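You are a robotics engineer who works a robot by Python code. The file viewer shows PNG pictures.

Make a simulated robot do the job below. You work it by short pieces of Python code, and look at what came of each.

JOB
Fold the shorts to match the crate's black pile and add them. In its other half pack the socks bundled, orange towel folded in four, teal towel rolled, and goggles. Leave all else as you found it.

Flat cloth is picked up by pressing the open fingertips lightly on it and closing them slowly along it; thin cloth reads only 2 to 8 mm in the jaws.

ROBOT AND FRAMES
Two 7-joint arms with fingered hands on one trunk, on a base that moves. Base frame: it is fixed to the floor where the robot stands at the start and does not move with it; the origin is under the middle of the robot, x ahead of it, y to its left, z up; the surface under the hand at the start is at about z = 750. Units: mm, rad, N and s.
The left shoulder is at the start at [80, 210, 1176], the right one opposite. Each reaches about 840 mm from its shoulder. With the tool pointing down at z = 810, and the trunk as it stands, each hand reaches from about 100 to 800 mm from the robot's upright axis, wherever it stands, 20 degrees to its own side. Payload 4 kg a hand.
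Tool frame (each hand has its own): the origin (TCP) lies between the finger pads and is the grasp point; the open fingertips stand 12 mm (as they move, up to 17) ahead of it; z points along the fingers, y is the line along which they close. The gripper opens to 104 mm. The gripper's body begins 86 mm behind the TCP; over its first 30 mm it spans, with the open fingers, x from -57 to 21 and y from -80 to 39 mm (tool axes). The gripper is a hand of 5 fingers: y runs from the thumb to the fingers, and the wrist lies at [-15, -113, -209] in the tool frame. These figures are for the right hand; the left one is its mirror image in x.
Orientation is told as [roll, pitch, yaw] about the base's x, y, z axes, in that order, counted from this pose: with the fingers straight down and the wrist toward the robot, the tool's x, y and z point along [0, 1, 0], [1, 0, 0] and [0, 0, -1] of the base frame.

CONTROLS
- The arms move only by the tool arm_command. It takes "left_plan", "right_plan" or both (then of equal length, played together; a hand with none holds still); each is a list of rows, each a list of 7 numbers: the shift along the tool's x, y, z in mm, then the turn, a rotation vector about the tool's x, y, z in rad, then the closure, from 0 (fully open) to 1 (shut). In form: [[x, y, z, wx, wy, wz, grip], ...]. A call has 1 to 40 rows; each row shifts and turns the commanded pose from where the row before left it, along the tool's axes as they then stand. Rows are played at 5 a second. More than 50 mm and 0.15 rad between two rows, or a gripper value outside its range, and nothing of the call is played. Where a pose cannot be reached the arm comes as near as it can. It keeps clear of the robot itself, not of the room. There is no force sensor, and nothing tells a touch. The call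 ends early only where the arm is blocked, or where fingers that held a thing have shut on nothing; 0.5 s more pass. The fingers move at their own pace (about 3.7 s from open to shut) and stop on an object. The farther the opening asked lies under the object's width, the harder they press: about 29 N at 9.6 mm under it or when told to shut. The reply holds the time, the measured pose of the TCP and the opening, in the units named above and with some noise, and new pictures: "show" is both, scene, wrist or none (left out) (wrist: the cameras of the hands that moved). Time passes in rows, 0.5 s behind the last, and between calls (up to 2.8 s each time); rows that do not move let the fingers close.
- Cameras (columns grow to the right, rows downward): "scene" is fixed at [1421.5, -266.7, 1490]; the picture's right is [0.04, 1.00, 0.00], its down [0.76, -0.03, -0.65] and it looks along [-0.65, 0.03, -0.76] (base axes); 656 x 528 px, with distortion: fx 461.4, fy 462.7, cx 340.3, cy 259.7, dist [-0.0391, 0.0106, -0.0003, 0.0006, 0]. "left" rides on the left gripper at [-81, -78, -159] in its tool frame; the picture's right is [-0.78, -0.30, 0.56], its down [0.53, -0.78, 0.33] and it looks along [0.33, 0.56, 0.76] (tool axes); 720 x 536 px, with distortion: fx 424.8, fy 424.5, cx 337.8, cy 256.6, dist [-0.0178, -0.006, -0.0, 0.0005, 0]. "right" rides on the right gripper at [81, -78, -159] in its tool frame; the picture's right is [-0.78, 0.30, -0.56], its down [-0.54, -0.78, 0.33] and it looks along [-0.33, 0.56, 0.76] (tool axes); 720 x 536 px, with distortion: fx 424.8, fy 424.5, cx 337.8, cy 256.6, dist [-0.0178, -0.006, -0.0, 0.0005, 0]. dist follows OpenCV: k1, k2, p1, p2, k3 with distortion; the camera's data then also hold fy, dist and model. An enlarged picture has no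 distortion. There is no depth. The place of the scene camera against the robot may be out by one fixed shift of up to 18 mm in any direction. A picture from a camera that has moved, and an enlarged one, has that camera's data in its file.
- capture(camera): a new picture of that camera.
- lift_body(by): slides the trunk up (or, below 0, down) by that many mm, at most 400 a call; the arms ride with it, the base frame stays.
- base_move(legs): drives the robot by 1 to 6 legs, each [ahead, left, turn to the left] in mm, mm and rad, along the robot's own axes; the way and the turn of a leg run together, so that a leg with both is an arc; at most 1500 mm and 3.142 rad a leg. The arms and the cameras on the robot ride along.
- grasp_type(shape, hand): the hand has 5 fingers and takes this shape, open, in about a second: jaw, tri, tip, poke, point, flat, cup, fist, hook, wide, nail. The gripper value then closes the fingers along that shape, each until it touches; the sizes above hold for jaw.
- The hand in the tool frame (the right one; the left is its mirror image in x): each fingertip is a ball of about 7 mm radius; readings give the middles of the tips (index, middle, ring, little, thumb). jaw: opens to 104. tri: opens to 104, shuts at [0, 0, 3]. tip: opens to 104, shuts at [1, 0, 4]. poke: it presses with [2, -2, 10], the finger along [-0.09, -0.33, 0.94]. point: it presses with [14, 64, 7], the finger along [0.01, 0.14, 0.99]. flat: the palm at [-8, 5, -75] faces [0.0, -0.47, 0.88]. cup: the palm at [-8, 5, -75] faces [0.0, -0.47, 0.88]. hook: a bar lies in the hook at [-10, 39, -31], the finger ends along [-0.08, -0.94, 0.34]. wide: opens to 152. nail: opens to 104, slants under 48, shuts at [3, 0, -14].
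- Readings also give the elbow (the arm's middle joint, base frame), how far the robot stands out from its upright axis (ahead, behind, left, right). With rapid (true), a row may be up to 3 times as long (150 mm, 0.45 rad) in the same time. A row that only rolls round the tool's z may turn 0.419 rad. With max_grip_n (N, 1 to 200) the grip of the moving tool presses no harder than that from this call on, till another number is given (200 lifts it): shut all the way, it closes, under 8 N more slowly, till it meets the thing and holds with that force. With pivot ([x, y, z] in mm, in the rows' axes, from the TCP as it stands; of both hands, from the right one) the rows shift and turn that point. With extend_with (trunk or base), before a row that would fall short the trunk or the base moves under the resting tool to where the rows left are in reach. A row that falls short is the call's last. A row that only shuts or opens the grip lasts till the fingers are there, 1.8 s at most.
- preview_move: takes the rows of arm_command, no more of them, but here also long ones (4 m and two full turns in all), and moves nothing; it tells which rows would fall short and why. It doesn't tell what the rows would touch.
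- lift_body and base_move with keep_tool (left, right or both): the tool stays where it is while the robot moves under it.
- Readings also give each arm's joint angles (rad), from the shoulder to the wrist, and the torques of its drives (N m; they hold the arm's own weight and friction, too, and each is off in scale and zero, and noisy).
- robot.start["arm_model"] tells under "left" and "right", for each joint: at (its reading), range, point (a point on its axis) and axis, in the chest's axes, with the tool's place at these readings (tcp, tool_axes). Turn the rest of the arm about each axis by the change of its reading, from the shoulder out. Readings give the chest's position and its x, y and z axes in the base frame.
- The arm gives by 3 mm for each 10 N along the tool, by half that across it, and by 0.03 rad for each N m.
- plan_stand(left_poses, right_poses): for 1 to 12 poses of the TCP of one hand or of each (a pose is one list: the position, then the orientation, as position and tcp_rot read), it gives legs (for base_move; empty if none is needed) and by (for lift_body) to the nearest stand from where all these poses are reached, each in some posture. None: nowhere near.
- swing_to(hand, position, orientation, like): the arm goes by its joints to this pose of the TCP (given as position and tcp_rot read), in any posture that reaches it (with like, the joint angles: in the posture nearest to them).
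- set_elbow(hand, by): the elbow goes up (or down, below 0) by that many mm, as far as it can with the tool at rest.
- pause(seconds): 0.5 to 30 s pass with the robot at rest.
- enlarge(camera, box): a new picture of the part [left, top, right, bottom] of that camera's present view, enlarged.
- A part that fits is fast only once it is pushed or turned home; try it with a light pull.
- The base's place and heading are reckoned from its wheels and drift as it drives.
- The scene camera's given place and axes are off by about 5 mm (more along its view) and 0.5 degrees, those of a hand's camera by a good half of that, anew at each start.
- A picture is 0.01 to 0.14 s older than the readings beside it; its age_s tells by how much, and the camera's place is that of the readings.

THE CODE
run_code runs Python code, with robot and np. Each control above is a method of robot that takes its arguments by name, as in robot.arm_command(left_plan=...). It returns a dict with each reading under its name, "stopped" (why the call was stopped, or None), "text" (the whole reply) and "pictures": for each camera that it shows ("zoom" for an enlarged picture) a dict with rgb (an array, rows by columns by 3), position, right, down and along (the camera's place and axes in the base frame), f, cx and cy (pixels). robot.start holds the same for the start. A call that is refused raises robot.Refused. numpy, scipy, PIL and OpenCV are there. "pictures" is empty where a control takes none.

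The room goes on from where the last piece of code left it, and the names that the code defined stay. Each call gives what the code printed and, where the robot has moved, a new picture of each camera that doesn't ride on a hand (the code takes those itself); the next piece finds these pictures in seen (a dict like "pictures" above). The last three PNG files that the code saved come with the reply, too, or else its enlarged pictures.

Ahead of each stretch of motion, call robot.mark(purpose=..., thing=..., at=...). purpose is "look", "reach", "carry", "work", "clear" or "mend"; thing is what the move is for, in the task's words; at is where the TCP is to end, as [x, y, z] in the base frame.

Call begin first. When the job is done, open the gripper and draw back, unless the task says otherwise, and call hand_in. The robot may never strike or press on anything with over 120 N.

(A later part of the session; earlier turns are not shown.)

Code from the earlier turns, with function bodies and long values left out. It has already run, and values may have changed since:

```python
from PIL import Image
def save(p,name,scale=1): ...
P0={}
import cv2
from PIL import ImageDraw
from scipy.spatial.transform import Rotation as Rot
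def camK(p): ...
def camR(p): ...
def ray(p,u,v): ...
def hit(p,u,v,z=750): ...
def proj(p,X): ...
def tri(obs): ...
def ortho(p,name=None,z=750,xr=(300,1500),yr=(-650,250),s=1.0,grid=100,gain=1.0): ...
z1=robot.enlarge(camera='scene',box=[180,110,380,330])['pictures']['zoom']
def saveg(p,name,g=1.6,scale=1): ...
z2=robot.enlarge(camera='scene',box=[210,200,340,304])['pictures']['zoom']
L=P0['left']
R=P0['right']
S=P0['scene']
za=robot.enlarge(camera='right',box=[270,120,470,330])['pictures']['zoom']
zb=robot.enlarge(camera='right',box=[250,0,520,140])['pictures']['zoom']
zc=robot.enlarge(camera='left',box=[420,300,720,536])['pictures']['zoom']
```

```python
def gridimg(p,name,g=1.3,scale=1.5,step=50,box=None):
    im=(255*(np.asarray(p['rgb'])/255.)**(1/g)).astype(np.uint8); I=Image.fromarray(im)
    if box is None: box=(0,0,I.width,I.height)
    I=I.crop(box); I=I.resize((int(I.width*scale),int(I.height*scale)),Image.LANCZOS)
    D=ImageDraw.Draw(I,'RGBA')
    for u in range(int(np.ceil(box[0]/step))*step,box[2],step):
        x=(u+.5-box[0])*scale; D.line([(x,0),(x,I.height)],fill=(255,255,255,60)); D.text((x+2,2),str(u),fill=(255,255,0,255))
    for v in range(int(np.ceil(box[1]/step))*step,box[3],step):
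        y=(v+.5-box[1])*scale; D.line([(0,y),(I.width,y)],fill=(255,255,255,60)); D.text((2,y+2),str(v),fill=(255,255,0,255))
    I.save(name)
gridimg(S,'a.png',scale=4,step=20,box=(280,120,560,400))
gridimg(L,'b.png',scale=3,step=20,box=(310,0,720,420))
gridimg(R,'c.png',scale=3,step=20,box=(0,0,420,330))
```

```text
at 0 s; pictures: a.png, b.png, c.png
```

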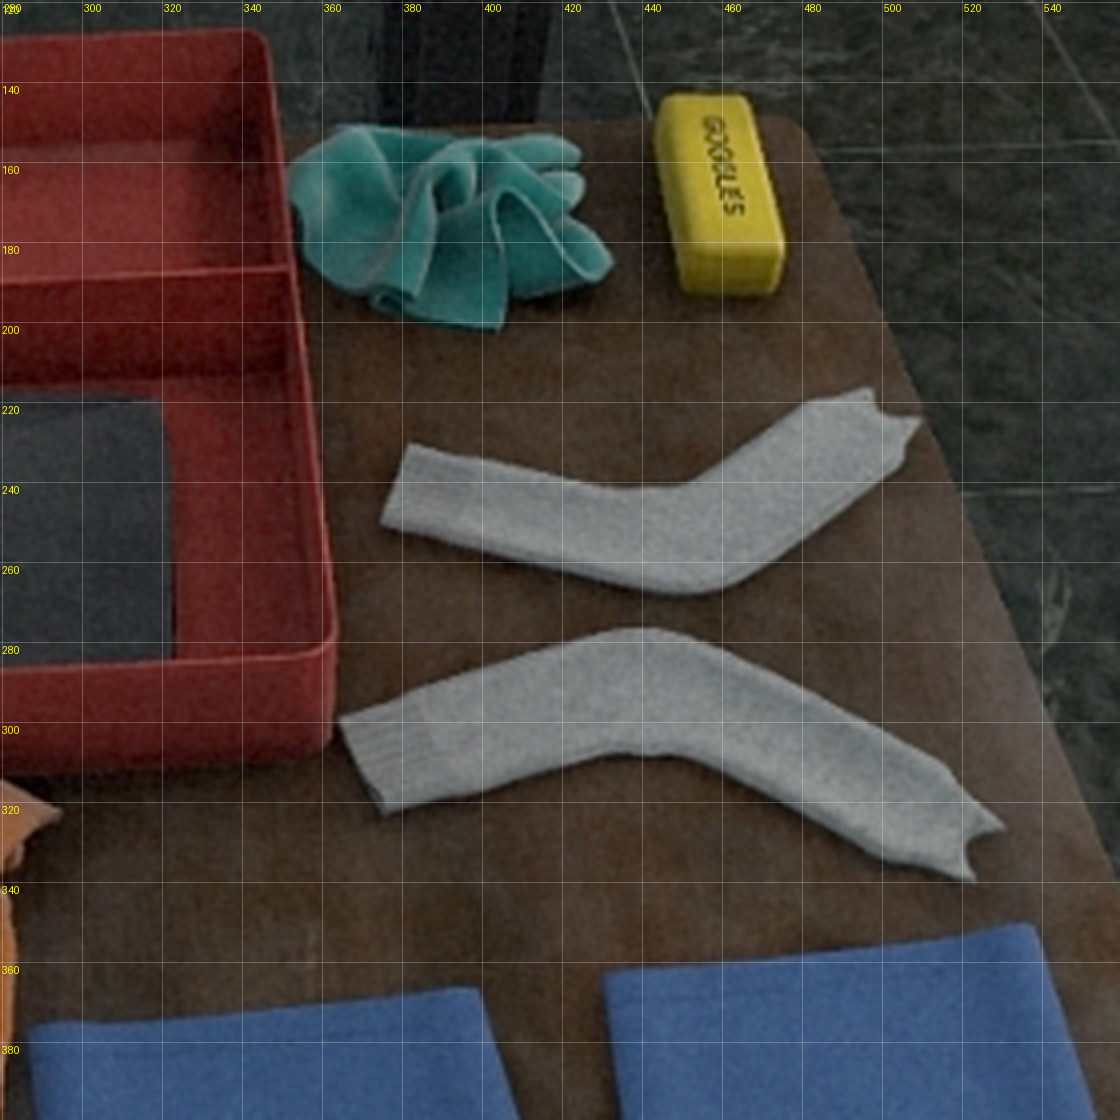

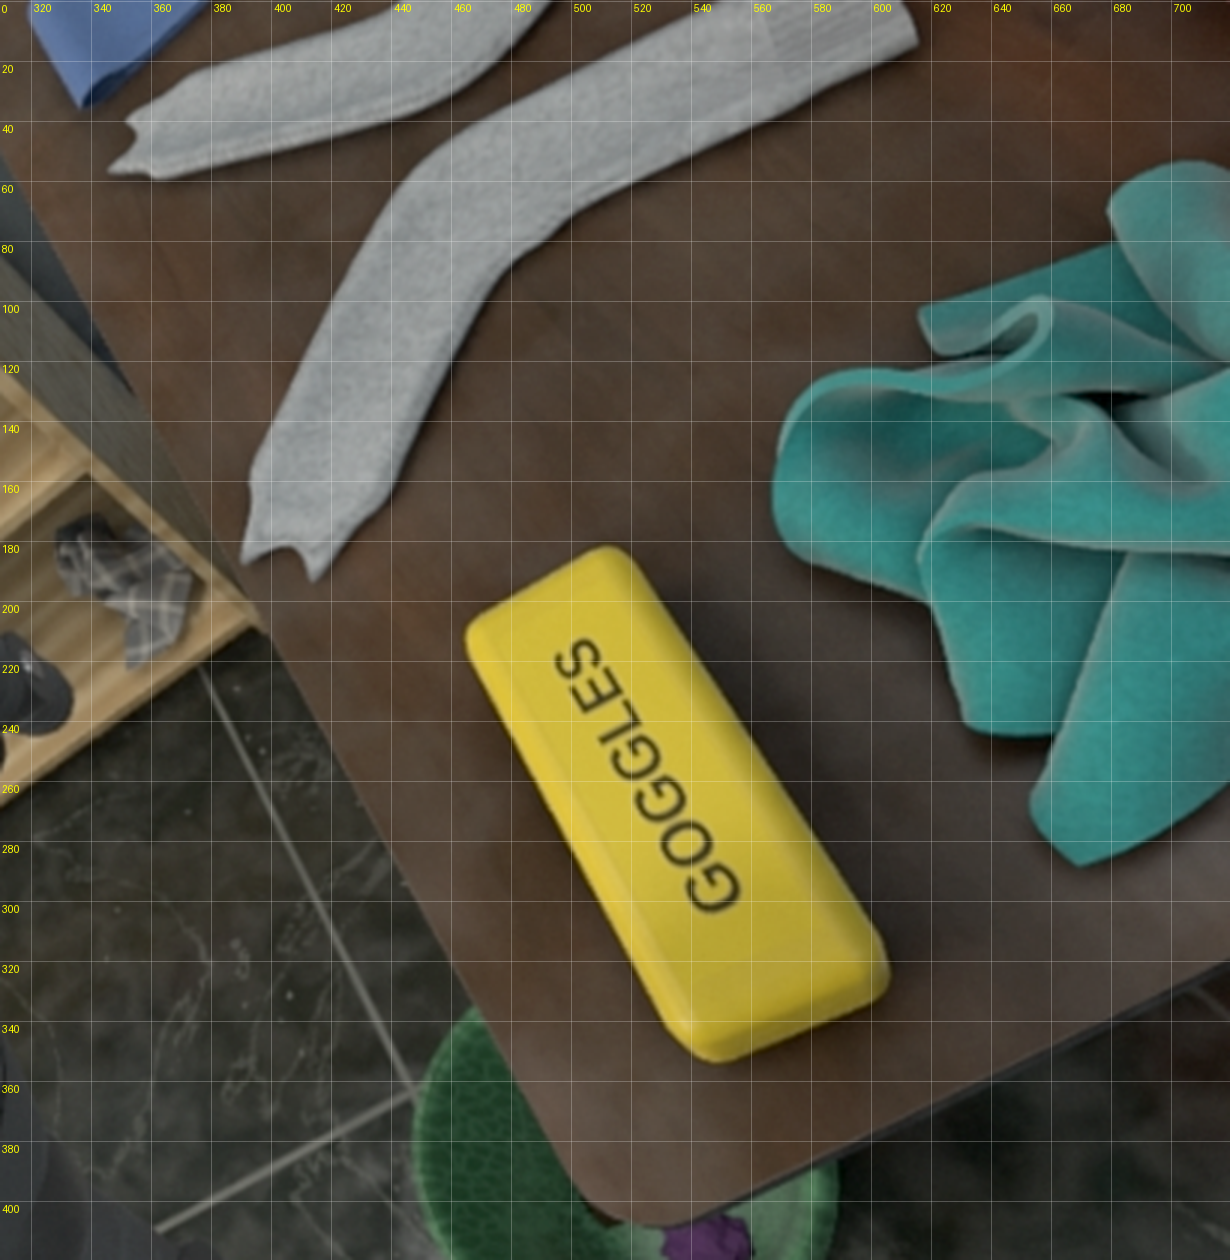

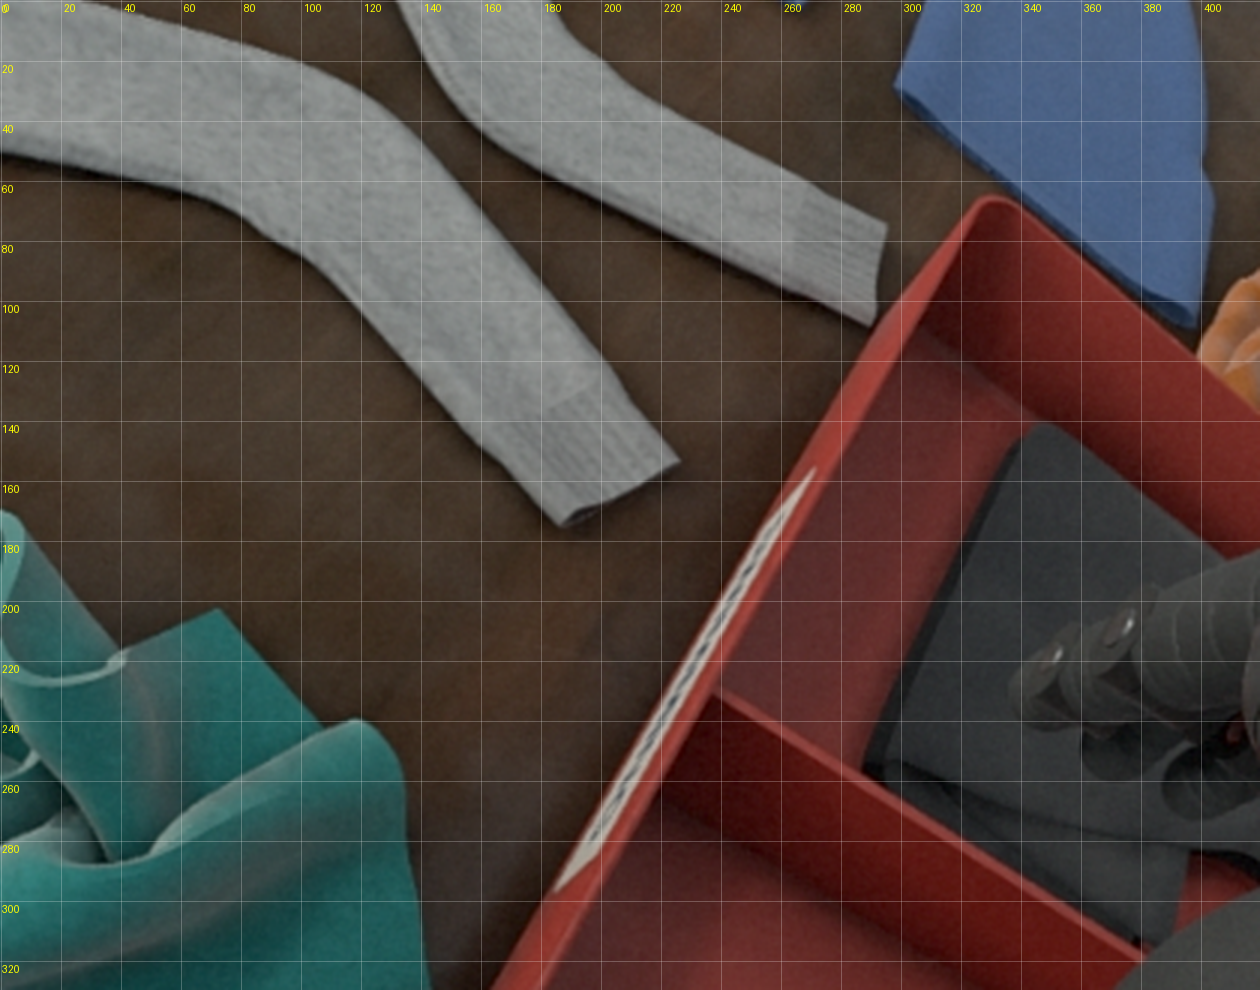

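```python
from scipy.optimize import least_squares
def sp(x,y): return (280+x/4-.5,120+y/4-.5)
def lp(x,y): return (310+x/3-.5,y/3-.5)
def rp(x,y): return (x/3-.5,y/3-.5)
obs={'Acn':dict(S=sp(408,444),L=lp(918,43),R=rp(562,527)),'Acf':dict(S=sp(381,524),R=rp(681,461)),
'At1':dict(S=sp(873,388),L=lp(313,582)),'At2':dict(S=sp(921,420),L=lp(241,563)),
'Bcn':dict(S=sp(338,720),R=rp(873,327)),'Bcf':dict(S=sp(386,815),R=rp(888,225)),
'Bt1':dict(S=sp(1005,828),L=lp(107,171)),'Bt2':dict(S=sp(975,881),L=lp(126,120)),
'hLo':dict(S=sp(1030,925),L=lp(81,107)),'hRi':dict(S=sp(478,989),R=rp(893,87)),'hRo':dict(S=sp(30,1026),R=rp(1195,326)),
'teal':dict(S=sp(502,328),L=lp(918,311),R=rp(218,608)),'div':dict(S=sp(288,268),R=rp(716,688))}
def adj(p,d):
    q=dict(p); q['position']=np.array(p['position'])+d[:3]; Rm=Rot.from_rotvec(d[3:6]).as_matrix()
    for k in('right','down','along'): q[k]=Rm@np.array(p[k])
    return q
cams=dict(S=S,L=L,R=R); names=list(obs)
X0=np.array([tri([(cams[c],*uv) for c,uv in obs[n].items()])[0] for n in names])
def res(x):
    cs={c:adj(cams[c],x[6*i:6*i+6]) for i,c in enumerate('SLR')}; X=x[18:].reshape(-1,3); r=[]
    for i,n in enumerate(names):
        for c,uv in obs[n].items(): r+=list((proj(cs[c],X[i])[0]-uv)/0.6)
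        if n[0] in 'ABt': r.append((X[i,2]-754)/5)
    r+=list(x[0:3]/11)+list(x[3:6]/0.007)+list(x[6:9]/2)+list(x[9:12]/0.004)+list(x[12:15]/2)+list(x[15:18]/0.004)
    return np.array(r)
sol=least_squares(res,np.r_[np.zeros(18),X0.ravel()],x_scale=np.r_[[1,1,1,.001,.001,.001]*3,np.ones(X0.size)])
print(sol.x[:18].reshape(3,6).round(4),sol.cost)
for n,X in zip(names,sol.x[18:].reshape(-1,3)): print(n,X.round(1))
dS=sol.x[:6].copy()
R0=np.array([[0,1,0],[1,0,0],[0,0,-1.]]).T
def toolR(rpy): return Rot.from_euler('xyz',rpy).as_matrix()@R0
zz=robot.enlarge(camera='scene',box=[270,20,380,120])['pictures']['zoom']
zl=robot.enlarge(camera='scene',box=[470,0,590,100])['pictures']['zoom']
ims=[]
for z,h in((zz,'right'),(zl,'left')):
    I=Image.fromarray((255*(z['rgb']/255.)**(1/1.8)).astype(np.uint8));D=ImageDraw.Draw(I)
    T=np.array(robot.start[h+'_position'])+np.array(robot.start[h+'_fingertips'])@toolR(robot.start[h+'_tcp_rot']).T
    for q,col in((z,'red'),(adj(z,dS),'lime')):
        for u,v in proj(q,T): D.ellipse([u-4,v-4,u+4,v+4],outline=col)
    ims.append(np.array(I))
Image.fromarray(np.hstack(ims)).save('a.png')
```

```text
[[ 5.9520e-01 -2.3667e+00 -1.4901e+01 -2.5000e-03 -6.1000e-03  3.5000e-03]
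 [-1.3068e+00 -2.6660e-01  1.3005e+00 -5.0000e-04 -8.0000e-04 -3.4000e-03]
 [ 1.2871e+00  3.4490e-01 -5.9660e-01  1.2000e-03 -2.0000e-04  1.2000e-03]] 5.827261484377232
Acn [ 734.  -152.   755.3]
Acf [ 788.7 -171.9  754.4]
At1 [696.6 111.7 751.4]
At2 [724.  132.1 752.7]
Bcn [ 911.6 -204.9  754. ]
Bcf [ 967.6 -186.8  756.8]
Bt1 [984.9  97.9 752.7]
Bt2 [1010.6   76.7  750.7]
hLo [1037.2   91.7  756.8]
hRi [1054.8 -154.   753.7]
hRo [1065.8 -346.2  757.7]
teal [644.3 -90.4 756.7]
div [ 669.8 -215.   827.2]
at 0 s; pictures: a.png
```

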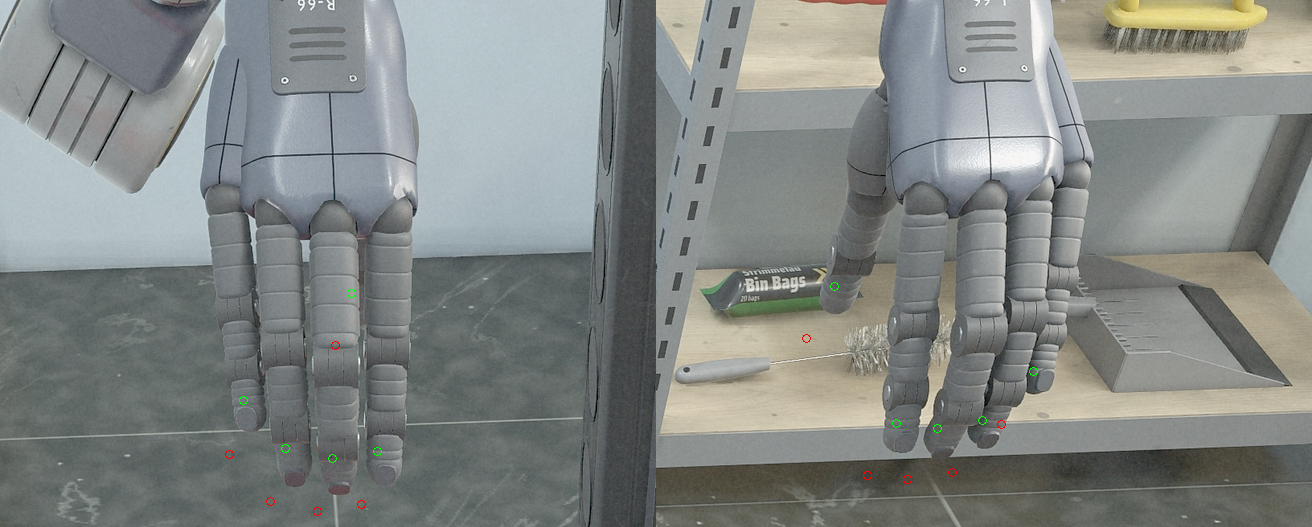

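```python
tipobs=[]
for z,h,uvs,off in((zz,'right',[(386,465),(339,477),(292,468),(248,414),None],0),(zl,'left',[(900,436),(941,444),(985,432),(1042,379),(838,297)],656)):
    T=np.array(robot.start[h+'_position'])+np.array(robot.start[h+'_fingertips'])@toolR(robot.start[h+'_tcp_rot']).T
    for t,uv in zip(T,uvs):
        if uv: tipobs.append((z,t,np.array([uv[0]-off,uv[1]])))
def res2(x):
    r=list(res(x))
    for z,t,uv in tipobs: r+=list((proj(adj(z,x[:6]),t)[0]-uv)/4)
    return np.array(r)
sol=least_squares(res2,sol.x,x_scale=np.r_[[1,1,1,.001,.001,.001]*3,np.ones(X0.size)])
print(sol.x[:18].reshape(3,6).round(4),sol.cost)
for n,X in zip(names,sol.x[18:].reshape(-1,3)): print(n,X.round(1))
dS=sol.x[:6].copy(); dL=sol.x[6:12].copy(); dR=sol.x[12:18].copy()
Sc=adj(S,dS);Lc=adj(L,dL);Rc=adj(R,dR)
z2c=adj(z2,dS); zac=adj(za,dR); zbc=adj(zb,dR)
print('fold corner',tri([(z2c,832/1.5,156/1.5),(zac,258/1.5,513/1.5)]))
for n,(u,v) in dict(waist=(130,356),leg1=(352,175),leg2=(413,137),fold=(832,156),fold2=(848,203),waist_b=(85,680),fold_b=(855,640)).items(): print(n,[hit(z2c,u/1.5,v/1.5,z).round() for z in(760,775,790)])
ortho(Sc,'o.png',z=755,xr=(400,1350),yr=(-600,200),s=1.1,gain=1.4)
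ortho(zbc,'o2.png',z=755,xr=(900,1550),yr=(-600,100),s=1.3,gain=1.4)
ortho(zac,'o3.png',z=780,xr=(640,980),yr=(-540,-200),s=2.5,gain=2,grid=50)
```

```text
[[-7.97400e-01 -2.86540e+00 -1.29003e+01 -5.80000e-03 -3.10000e-03
   3.30000e-03]
 [-3.16690e+00 -1.80620e+00  2.54240e+00 -3.10000e-03  3.00000e-04
  -3.80000e-03]
 [-2.49000e-01 -6.25000e-01 -1.15300e-01  1.00000e-04  1.40000e-03
  -1.30000e-03]] 13.677829866532917
Acn [ 730.3 -154.1  758. ]
Acf [ 784.5 -174.2  756.9]
At1 [693.  108.9 753.9]
At2 [720.4 129.2 755.1]
Bcn [ 907.1 -207.3  755.7]
Bcf [ 963.2 -189.3  758.3]
Bt1 [981.2  95.1 754.2]
Bt2 [1006.9   74.   752.2]
hLo [1033.5   89.   758.2]
hRi [1050.4 -156.7  754.8]
hRo [1061.2 -348.8  758.8]
teal [641.1 -92.7 759.5]
div [ 665.7 -216.5  830.5]
fold corner (array([ 711.5132267 , -288.17188201,  779.1017287 ]), [np.float64(0.3751630289054108), np.float64(0.3751630289054723)])
waist [array([ 762., -485.,  760.]), array([ 776., -480.,  775.]), array([ 790., -476.,  790.])]
leg1 [array([ 693., -428.,  760.]), array([ 709., -425.,  775.]), array([ 724., -422.,  790.])]
leg2 [array([ 678., -412.,  760.]), array([ 694., -409.,  775.]), array([ 710., -406.,  790.])]
fold [array([ 692., -288.,  760.]), array([ 707., -288.,  775.]), array([ 723., -288.,  790.])]
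fold2 [array([ 712., -284.,  760.]), array([ 727., -284.,  775.]), array([ 741., -283.,  790.])]
waist_b [array([ 875., -483.,  760.]), array([ 886., -478.,  775.]), array([ 897., -474.,  790.])]
fold_b [array([ 871., -285.,  760.]), array([ 882., -284.,  775.]), array([ 894., -284.,  790.])]
at 0 s; pictures: o.png, o2.png, o3.png
```

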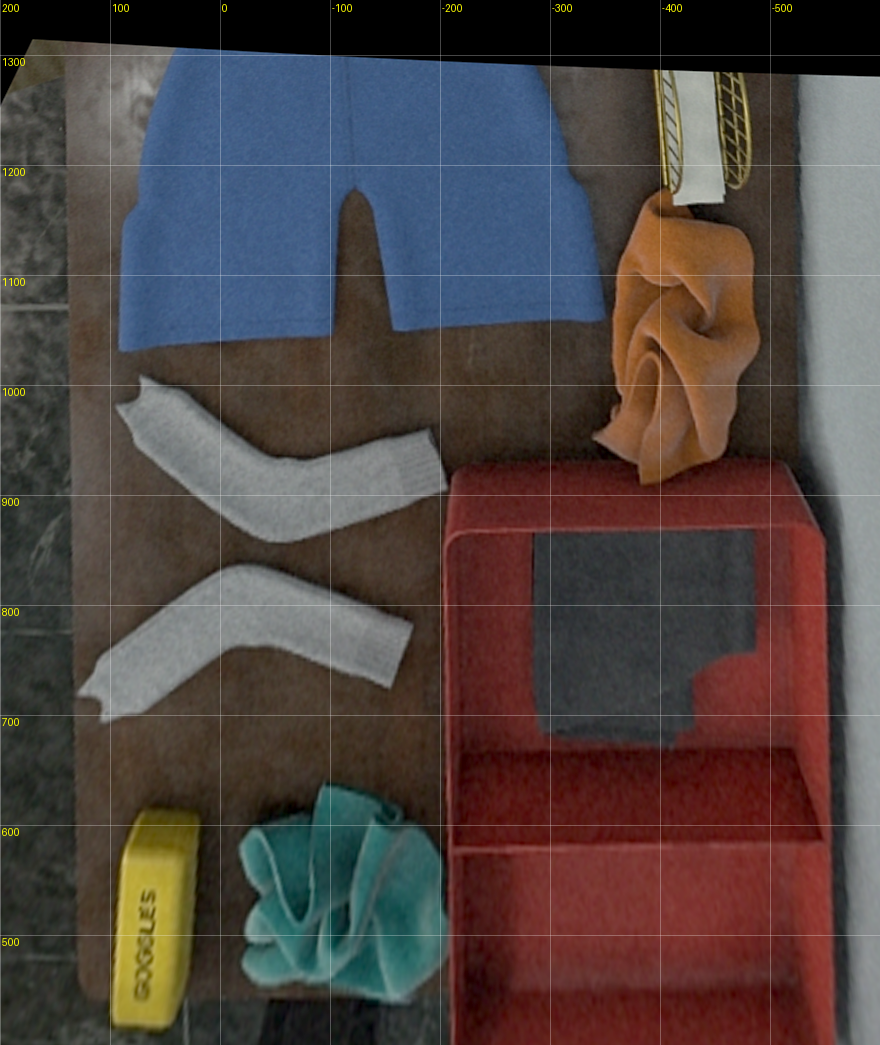

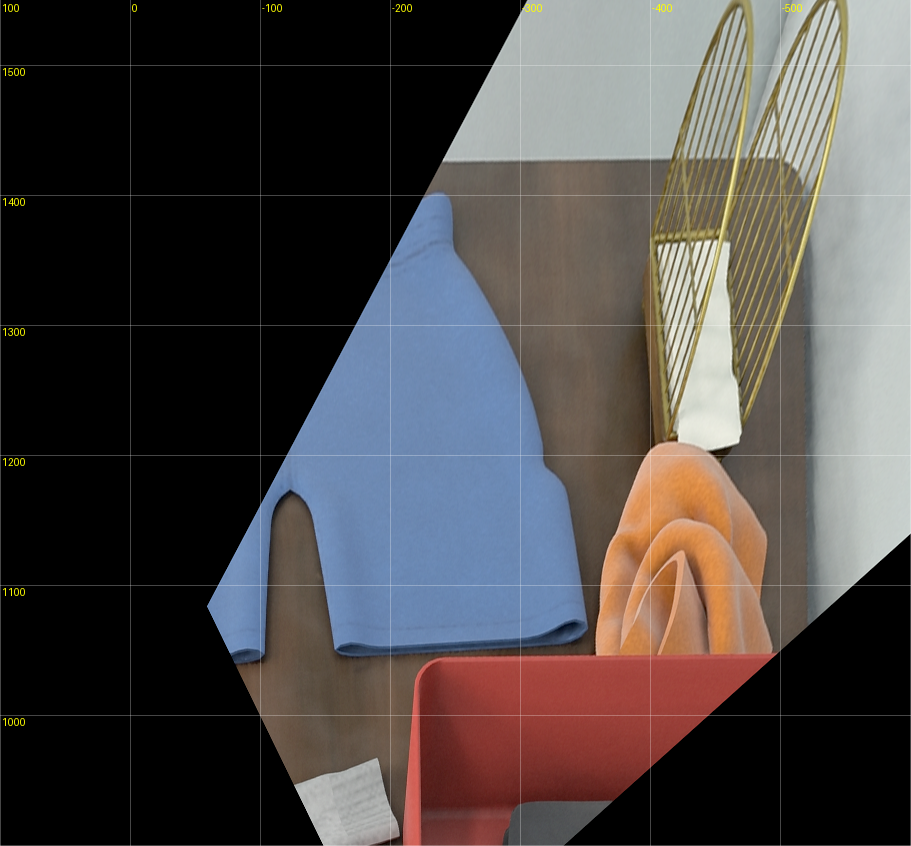

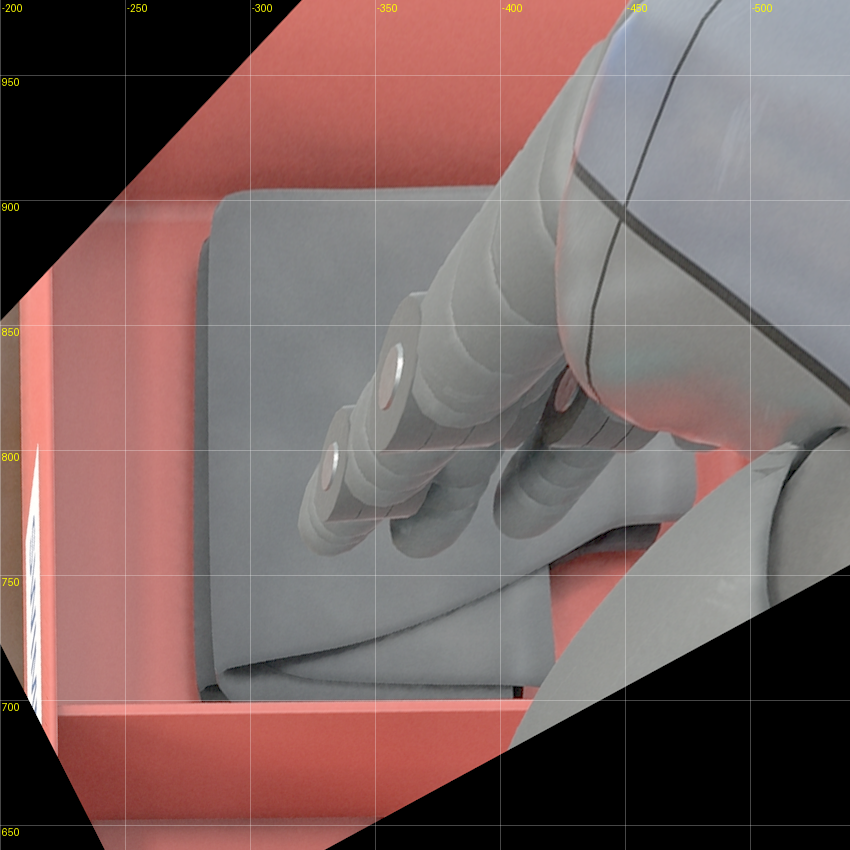

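```python
ortho(Sc,'o.png',z=0,xr=(-2200,1400),yr=(-800,1800),s=0.33,grid=200,gain=1.8)
zcc=adj(zc,dL)
for z in (200,250,300,350):
    pts=np.array([hit(zcc,u/1.5,v/1.5,z)[:2] for u,v in [(195,120),(130,260),(200,425),(395,521),(560,440),(603,310)]])
    A=np.c_[2*pts,np.ones(len(pts))]; c=np.linalg.lstsq(A,(pts**2).sum(1),rcond=None)[0]
    print(z,c[:2].round(),np.sqrt(c[2]+c[:2]@c[:2]).round(),'base bit',hit(zcc,875/1.5,765/1.5,z).round(),hit(zcc,1079/1.5,688/1.5,z).round())
print('bin bottom',hit(zcc,450/1.5,448/1.5,5),hit(zcc,458/1.5,385/1.5,30))
def pose(p,rpy): return list(map(float,p))+list(map(float,rpy))
print(robot.plan_stand(left_poses=[pose((1385,-235,765),(0,0,-1.3)),pose((1385,20,765),(0,0,-1.3))],right_poses=[pose((1075,-325,765),(0,0,-1.57)),pose((1050,70,765),(0,0,-1.57)),pose((570,-400,800),(0,0,-1.57))])['text'])
```

```text
200 [564. 199.] 137.0 base bit [267.  95. 200.] [272.   2. 200.]
250 [555. 191.] 129.0 base bit [274.  93. 250.] [278.   4. 250.]
300 [546. 184.] 122.0 base bit [281.  91. 300.] [285.   7. 300.]
350 [537. 176.] 115.0 base bit [287.  89. 350.] [291.  10. 350.]
bin bottom [470.32259374 225.58210523   5.        ] [501.44005252 196.08635744  30.        ]
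legs: None
by: None
at 0 s; pictures: scene, o.png
```

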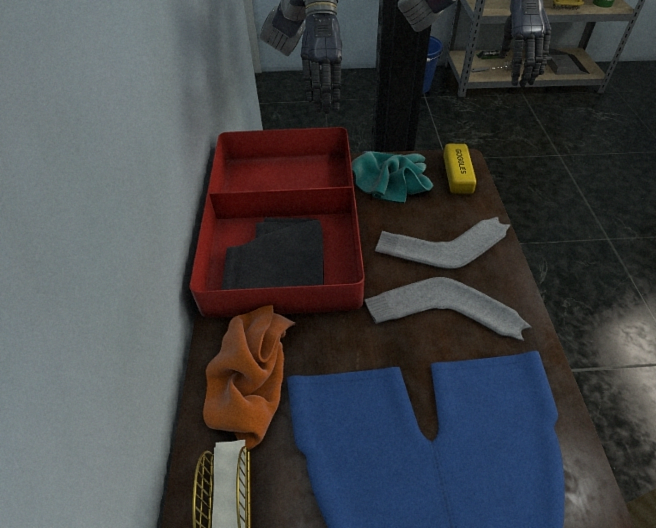

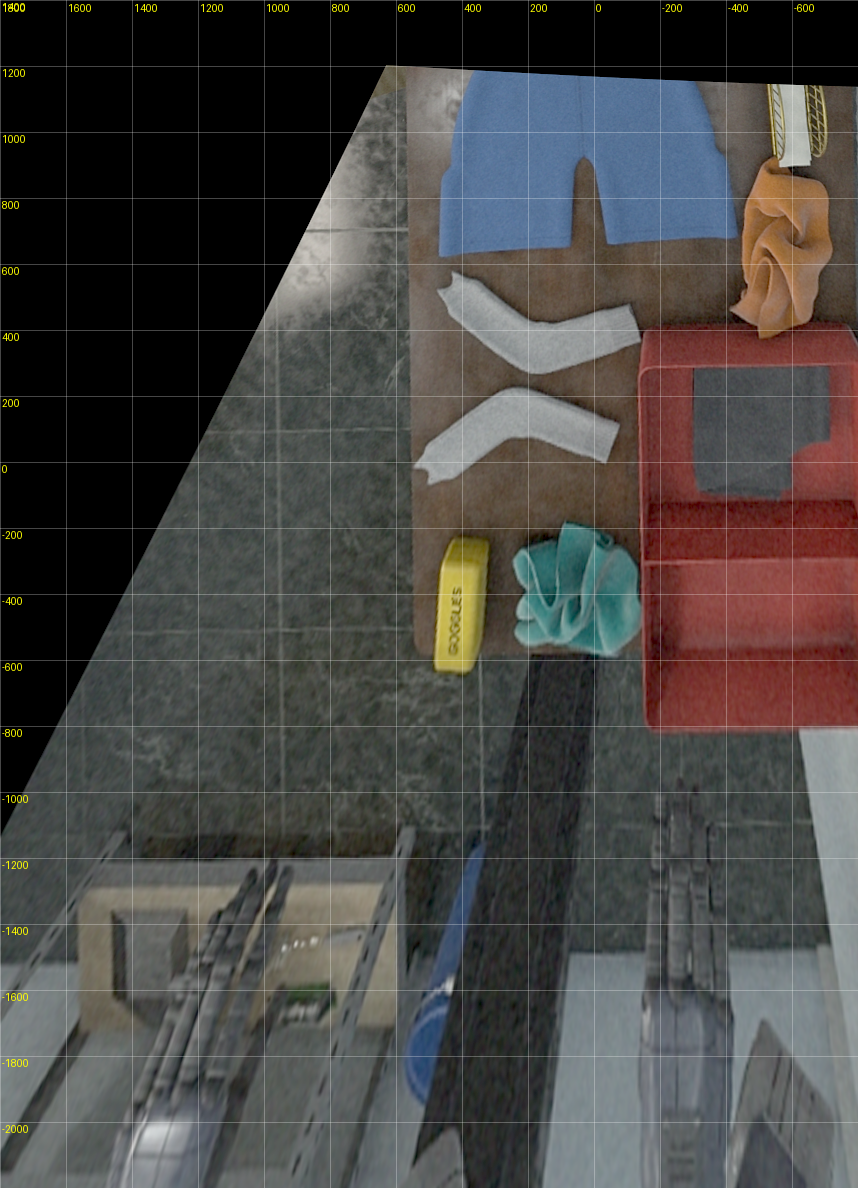

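```python
ST=dict(robot.start)
def upd(r):
    for k,v in r.items():
        if k not in('pictures','text'): ST[k]=v
    return r
robot.mark(purpose='reach',thing='shorts',at=[1060,-320,900])
r=upd(robot.base_move(legs=[[0,200,0],[0,880,-np.pi/2],[0,330,0]]))
print(r['text'])
P1={c:robot.capture(camera=c)['pictures'][c] for c in('scene','left','right')}
gridimg(P1['scene'],'a.png',g=1.6,scale=2);gridimg(P1['left'],'b.png',g=1.5);gridimg(P1['right'],'c.png',g=1.5)
```

```text
clock: 7.8
left_position: [1036.2, 266.1, 989.3]
left_tcp_rot: [0.0, 0.004, -1.56]
left_grip_width: 103.7
left_shape: jaw
left_fingertips: [[-6.3, 57.7, 2.3], [10.8, 58.8, 4.0], [28.0, 60.3, 0.3], [43.6, 57.3, -18.5], [0.2, -59.5, 1.7]]
left_joint angles: [-1.037, 1.033, 1.061, 2.023, -0.803, -1.689, -0.559]
left_joint torques: [0.49, 7.91, -2.89, 2.37, 0.22, 0.84, 0.01]
left_elbow: [882.0, 545.0, 1014.0]
right_position: [644.6, 185.3, 985.8]
right_tcp_rot: [0.005, 0.003, -1.564]
right_grip_width: 103.7
right_shape: jaw
right_fingertips: [[6.4, 57.5, 3.0], [-10.4, 58.7, 4.8], [-28.0, 58.9, -0.1], [-42.7, 57.5, -19.6], [-0.4, -59.3, 2.1]]
right_joint angles: [0.693, 0.925, -0.726, 1.719, 0.56, -1.71, 0.304]
right_joint torques: [0.1, 10.78, 4.43, 4.62, -0.08, 1.31, 0.03]
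right_elbow: [532.0, 487.0, 983.0]
trunk travel left (down, up): [-551.0, 289.0]
robot x, y, heading: [900.1, 742.2, -1.561]
stands out: [630.0, 270.0, 300.0, 440.0]
chest position: [893.8, 735.9, 1175.8]
chest axes: [[0.0074, -1.0, -0.0025], [1.0, 0.0074, 0.0032], [-0.0031, -0.0026, 1.0]]
cut short: leg 2
at 8 s; pictures: scene, a.png, b.png, c.png
```

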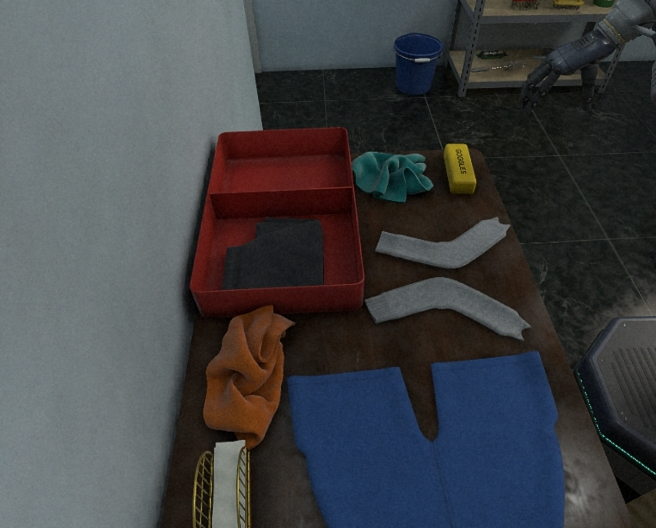

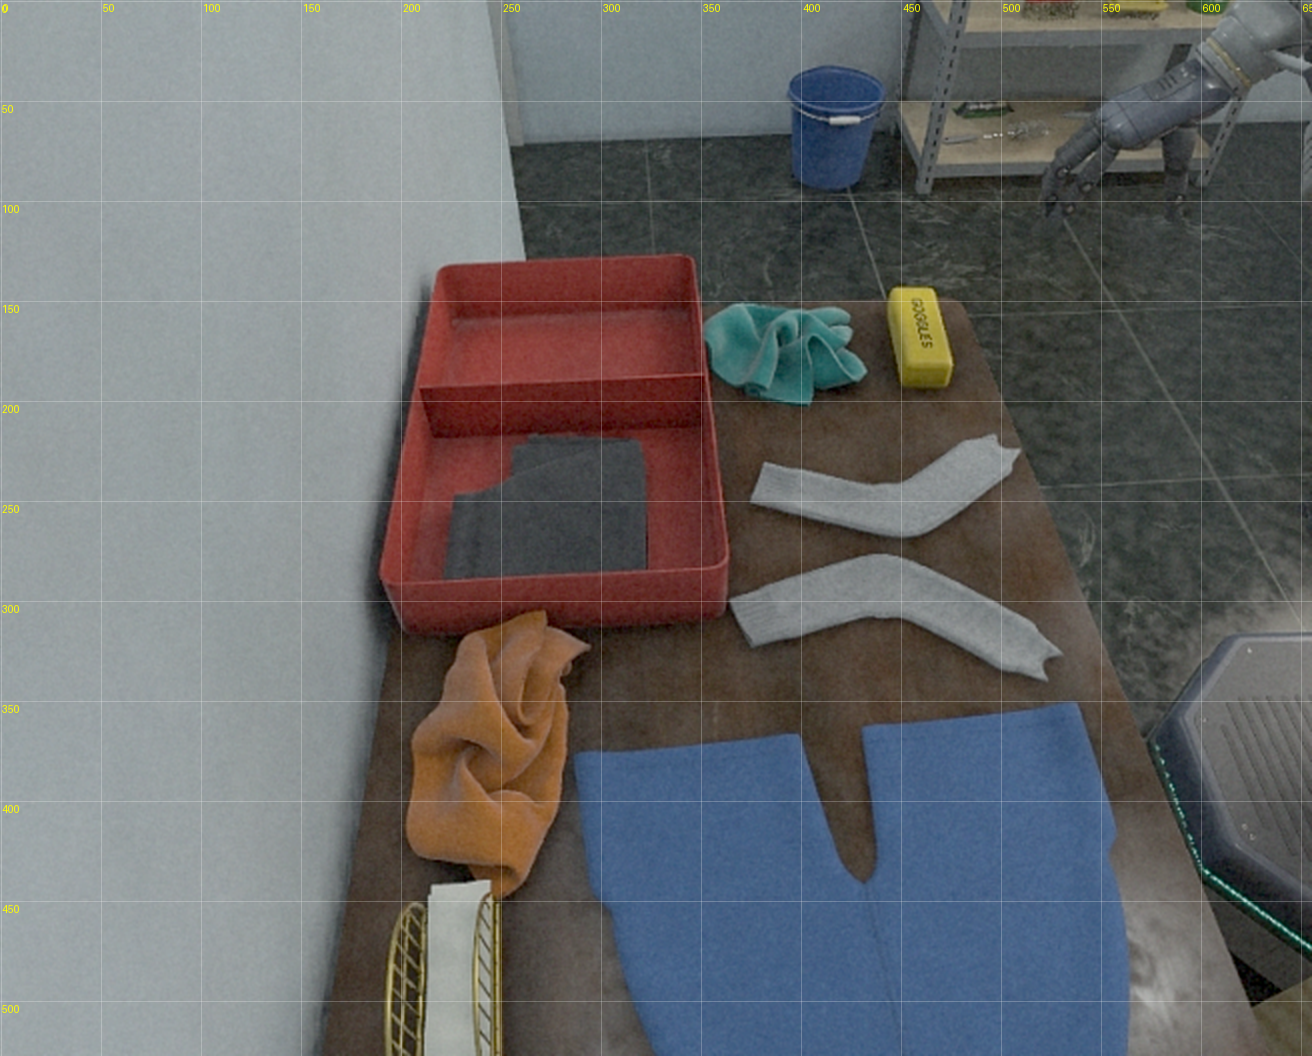

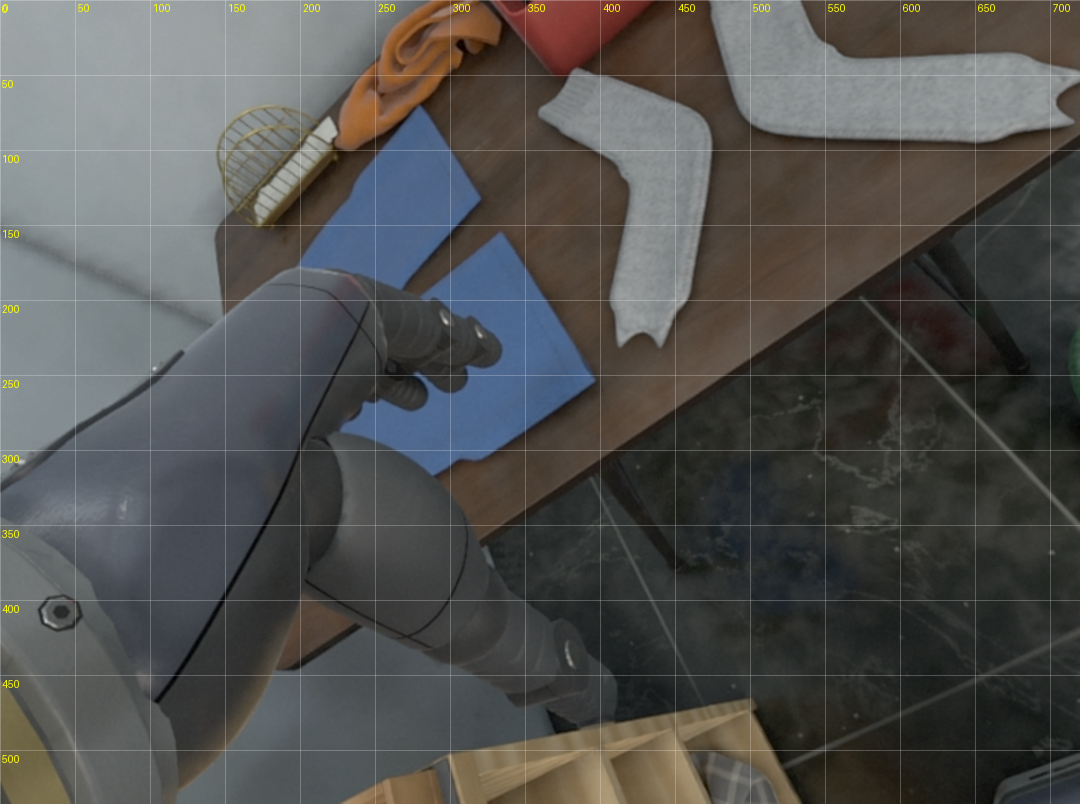

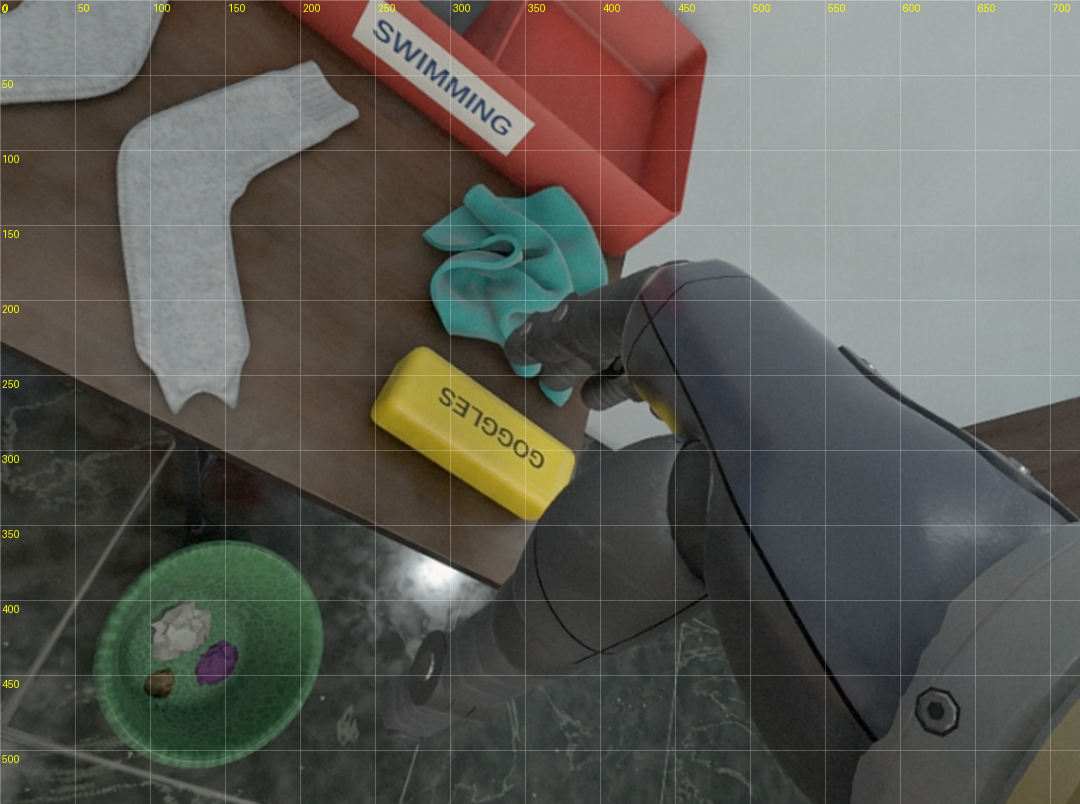

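```python
print(r['stopped'])
L1,R1,S1=P1['left'],P1['right'],adj(P1['scene'],dS)
print('leg feet',hit(L1,680/1.5,568/1.5,0).round(),hit(L1,1025/1.5,368/1.5,0).round(),hit(R1,197/1.5,525/1.5,0).round())
print('shelf foot',hit(L1,753/1.5,700/1.5,0).round(),hit(L1,800/1.5,800/1.5,0).round(),'top',tri([(L1,448/1.5,754/1.5),(Lc,345/1.5,70/1.5)]))
print('table corner',hit(L1,285/1.5,668/1.5,750).round(),hit(L1,480/1.5,542/1.5,750).round(),hit(L1,1070/1.5,148/1.5,750).round())
for z in (200,250,300):
    print(z,'base',[hit(S1,u/2,v/2,z)[:2].round() for u,v in[(1225,636),(1148,735),(1200,875),(1311,955)]],hit(L1,998/1.5,780/1.5,z).round())
for z in (250,300,350):
    pts=np.array([hit(R1,u/1.5,v/1.5,z)[:2] for u,v in [(94,670),(140,578),(228,540),(322,630),(280,725),(185,768)]])
    A=np.c_[2*pts,np.ones(len(pts))]; c=np.linalg.lstsq(A,(pts**2).sum(1),rcond=None)[0]
    print(z,c[:2].round(),np.sqrt(c[2]+c[:2]@c[:2]).round())
ortho(L1,'a.png',z=0,xr=(400,1600),yr=(-400,700),s=0.8,gain=2.2)
ortho(L1,'b.png',z=755,xr=(600,1500),yr=(-600,300),s=1,gain=1.4)
ortho(R1,'c.png',z=755,xr=(300,1000),yr=(-600,300),s=1,gain=1.4)
```

```text
None
leg feet [1270.   63.    0.] [652.  28.   0.] [654.  19.   0.]
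shelf foot [1253.  295.    0.] [1253.  437.    0.] top (array([1273.48834527,  285.52860369,  750.1613026 ]), [np.float64(4.409593783240827), np.float64(4.409593783240669)])
table corner [1425.  175.  750.] [1197.  164.  750.] [756. 138. 750.]
200 base [array([625., 658.]), array([795., 463.]), array([1008.,  458.]), array([1119.,  564.])] [993. 461. 200.]
250 base [array([657., 621.]), array([820., 434.]), array([1024.,  430.]), array([1131.,  531.])] [991. 455. 250.]
300 base [array([688., 585.]), array([844., 406.]), array([1040.,  401.]), array([1143.,  499.])] [989. 448. 300.]
250 [572. 189.] 128.0
300 [580. 193.] 121.0
350 [589. 197.] 114.0
at 8 s; pictures: a.png, b.png, c.png
```

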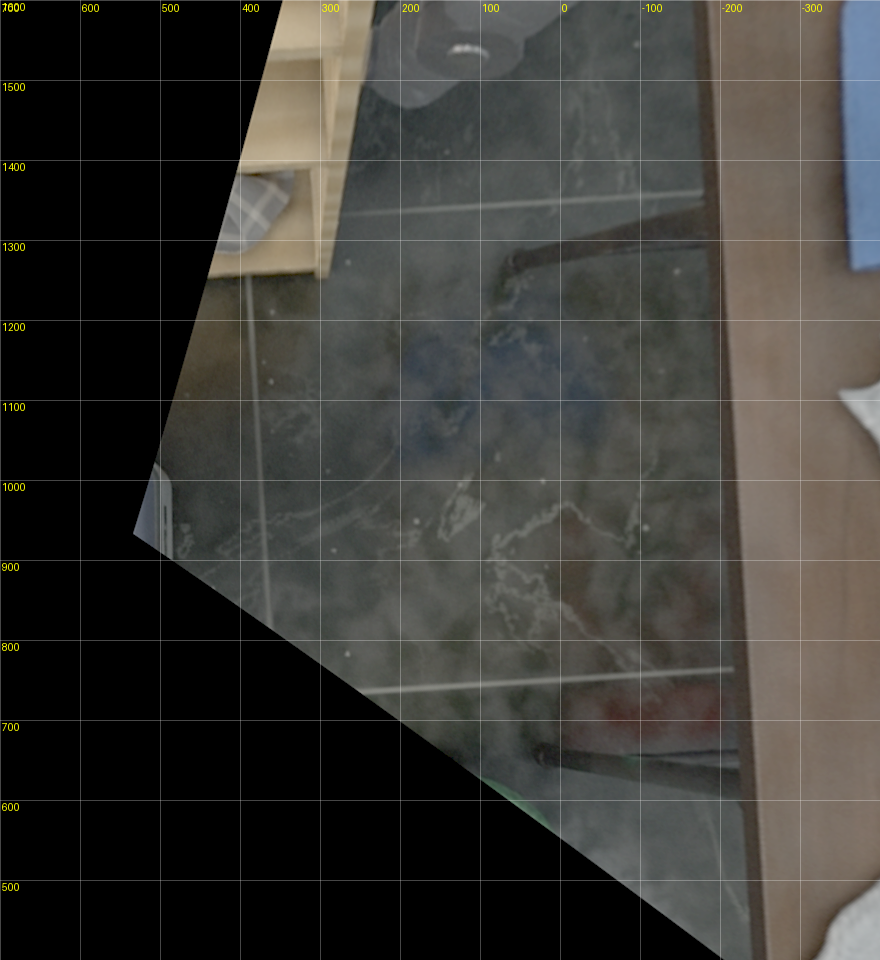

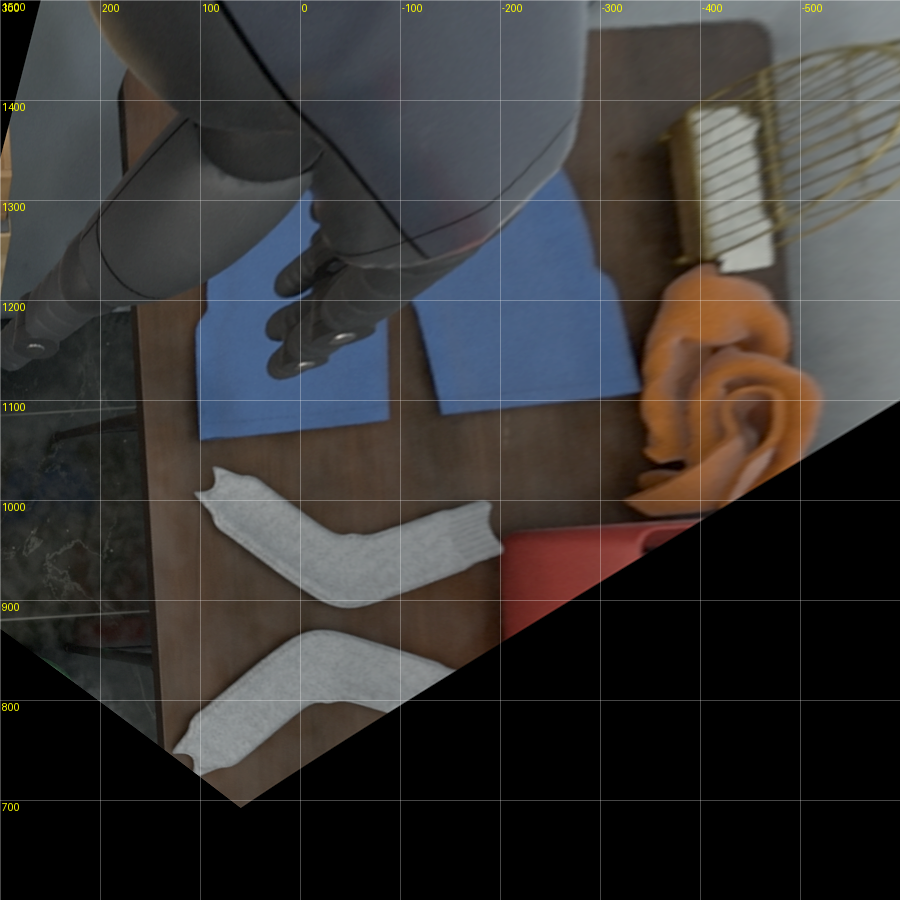

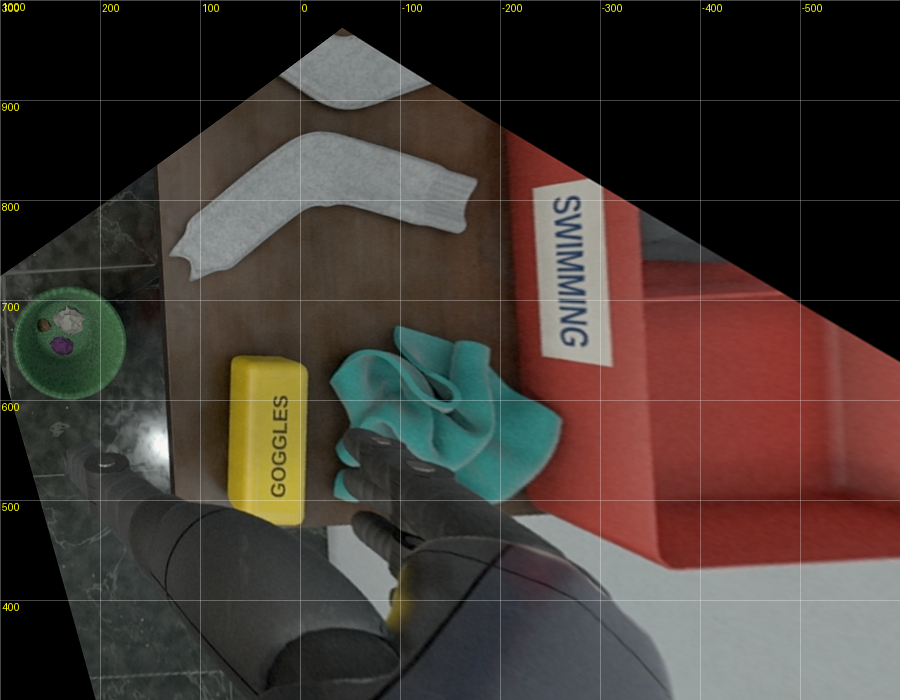

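```python
zs=robot.enlarge(camera='scene',box=[470,290,656,520])['pictures']['zoom']
gridimg(zs,'a.png',g=2.2,scale=1.7)
gridimg(L1,'b.png',scale=2.4,step=20,box=(240,0,720,280))
gridimg(R1,'c.png',scale=2.4,step=20,box=(0,0,480,300))
```

```text
at 8 s; pictures: a.png, b.png, c.png
```

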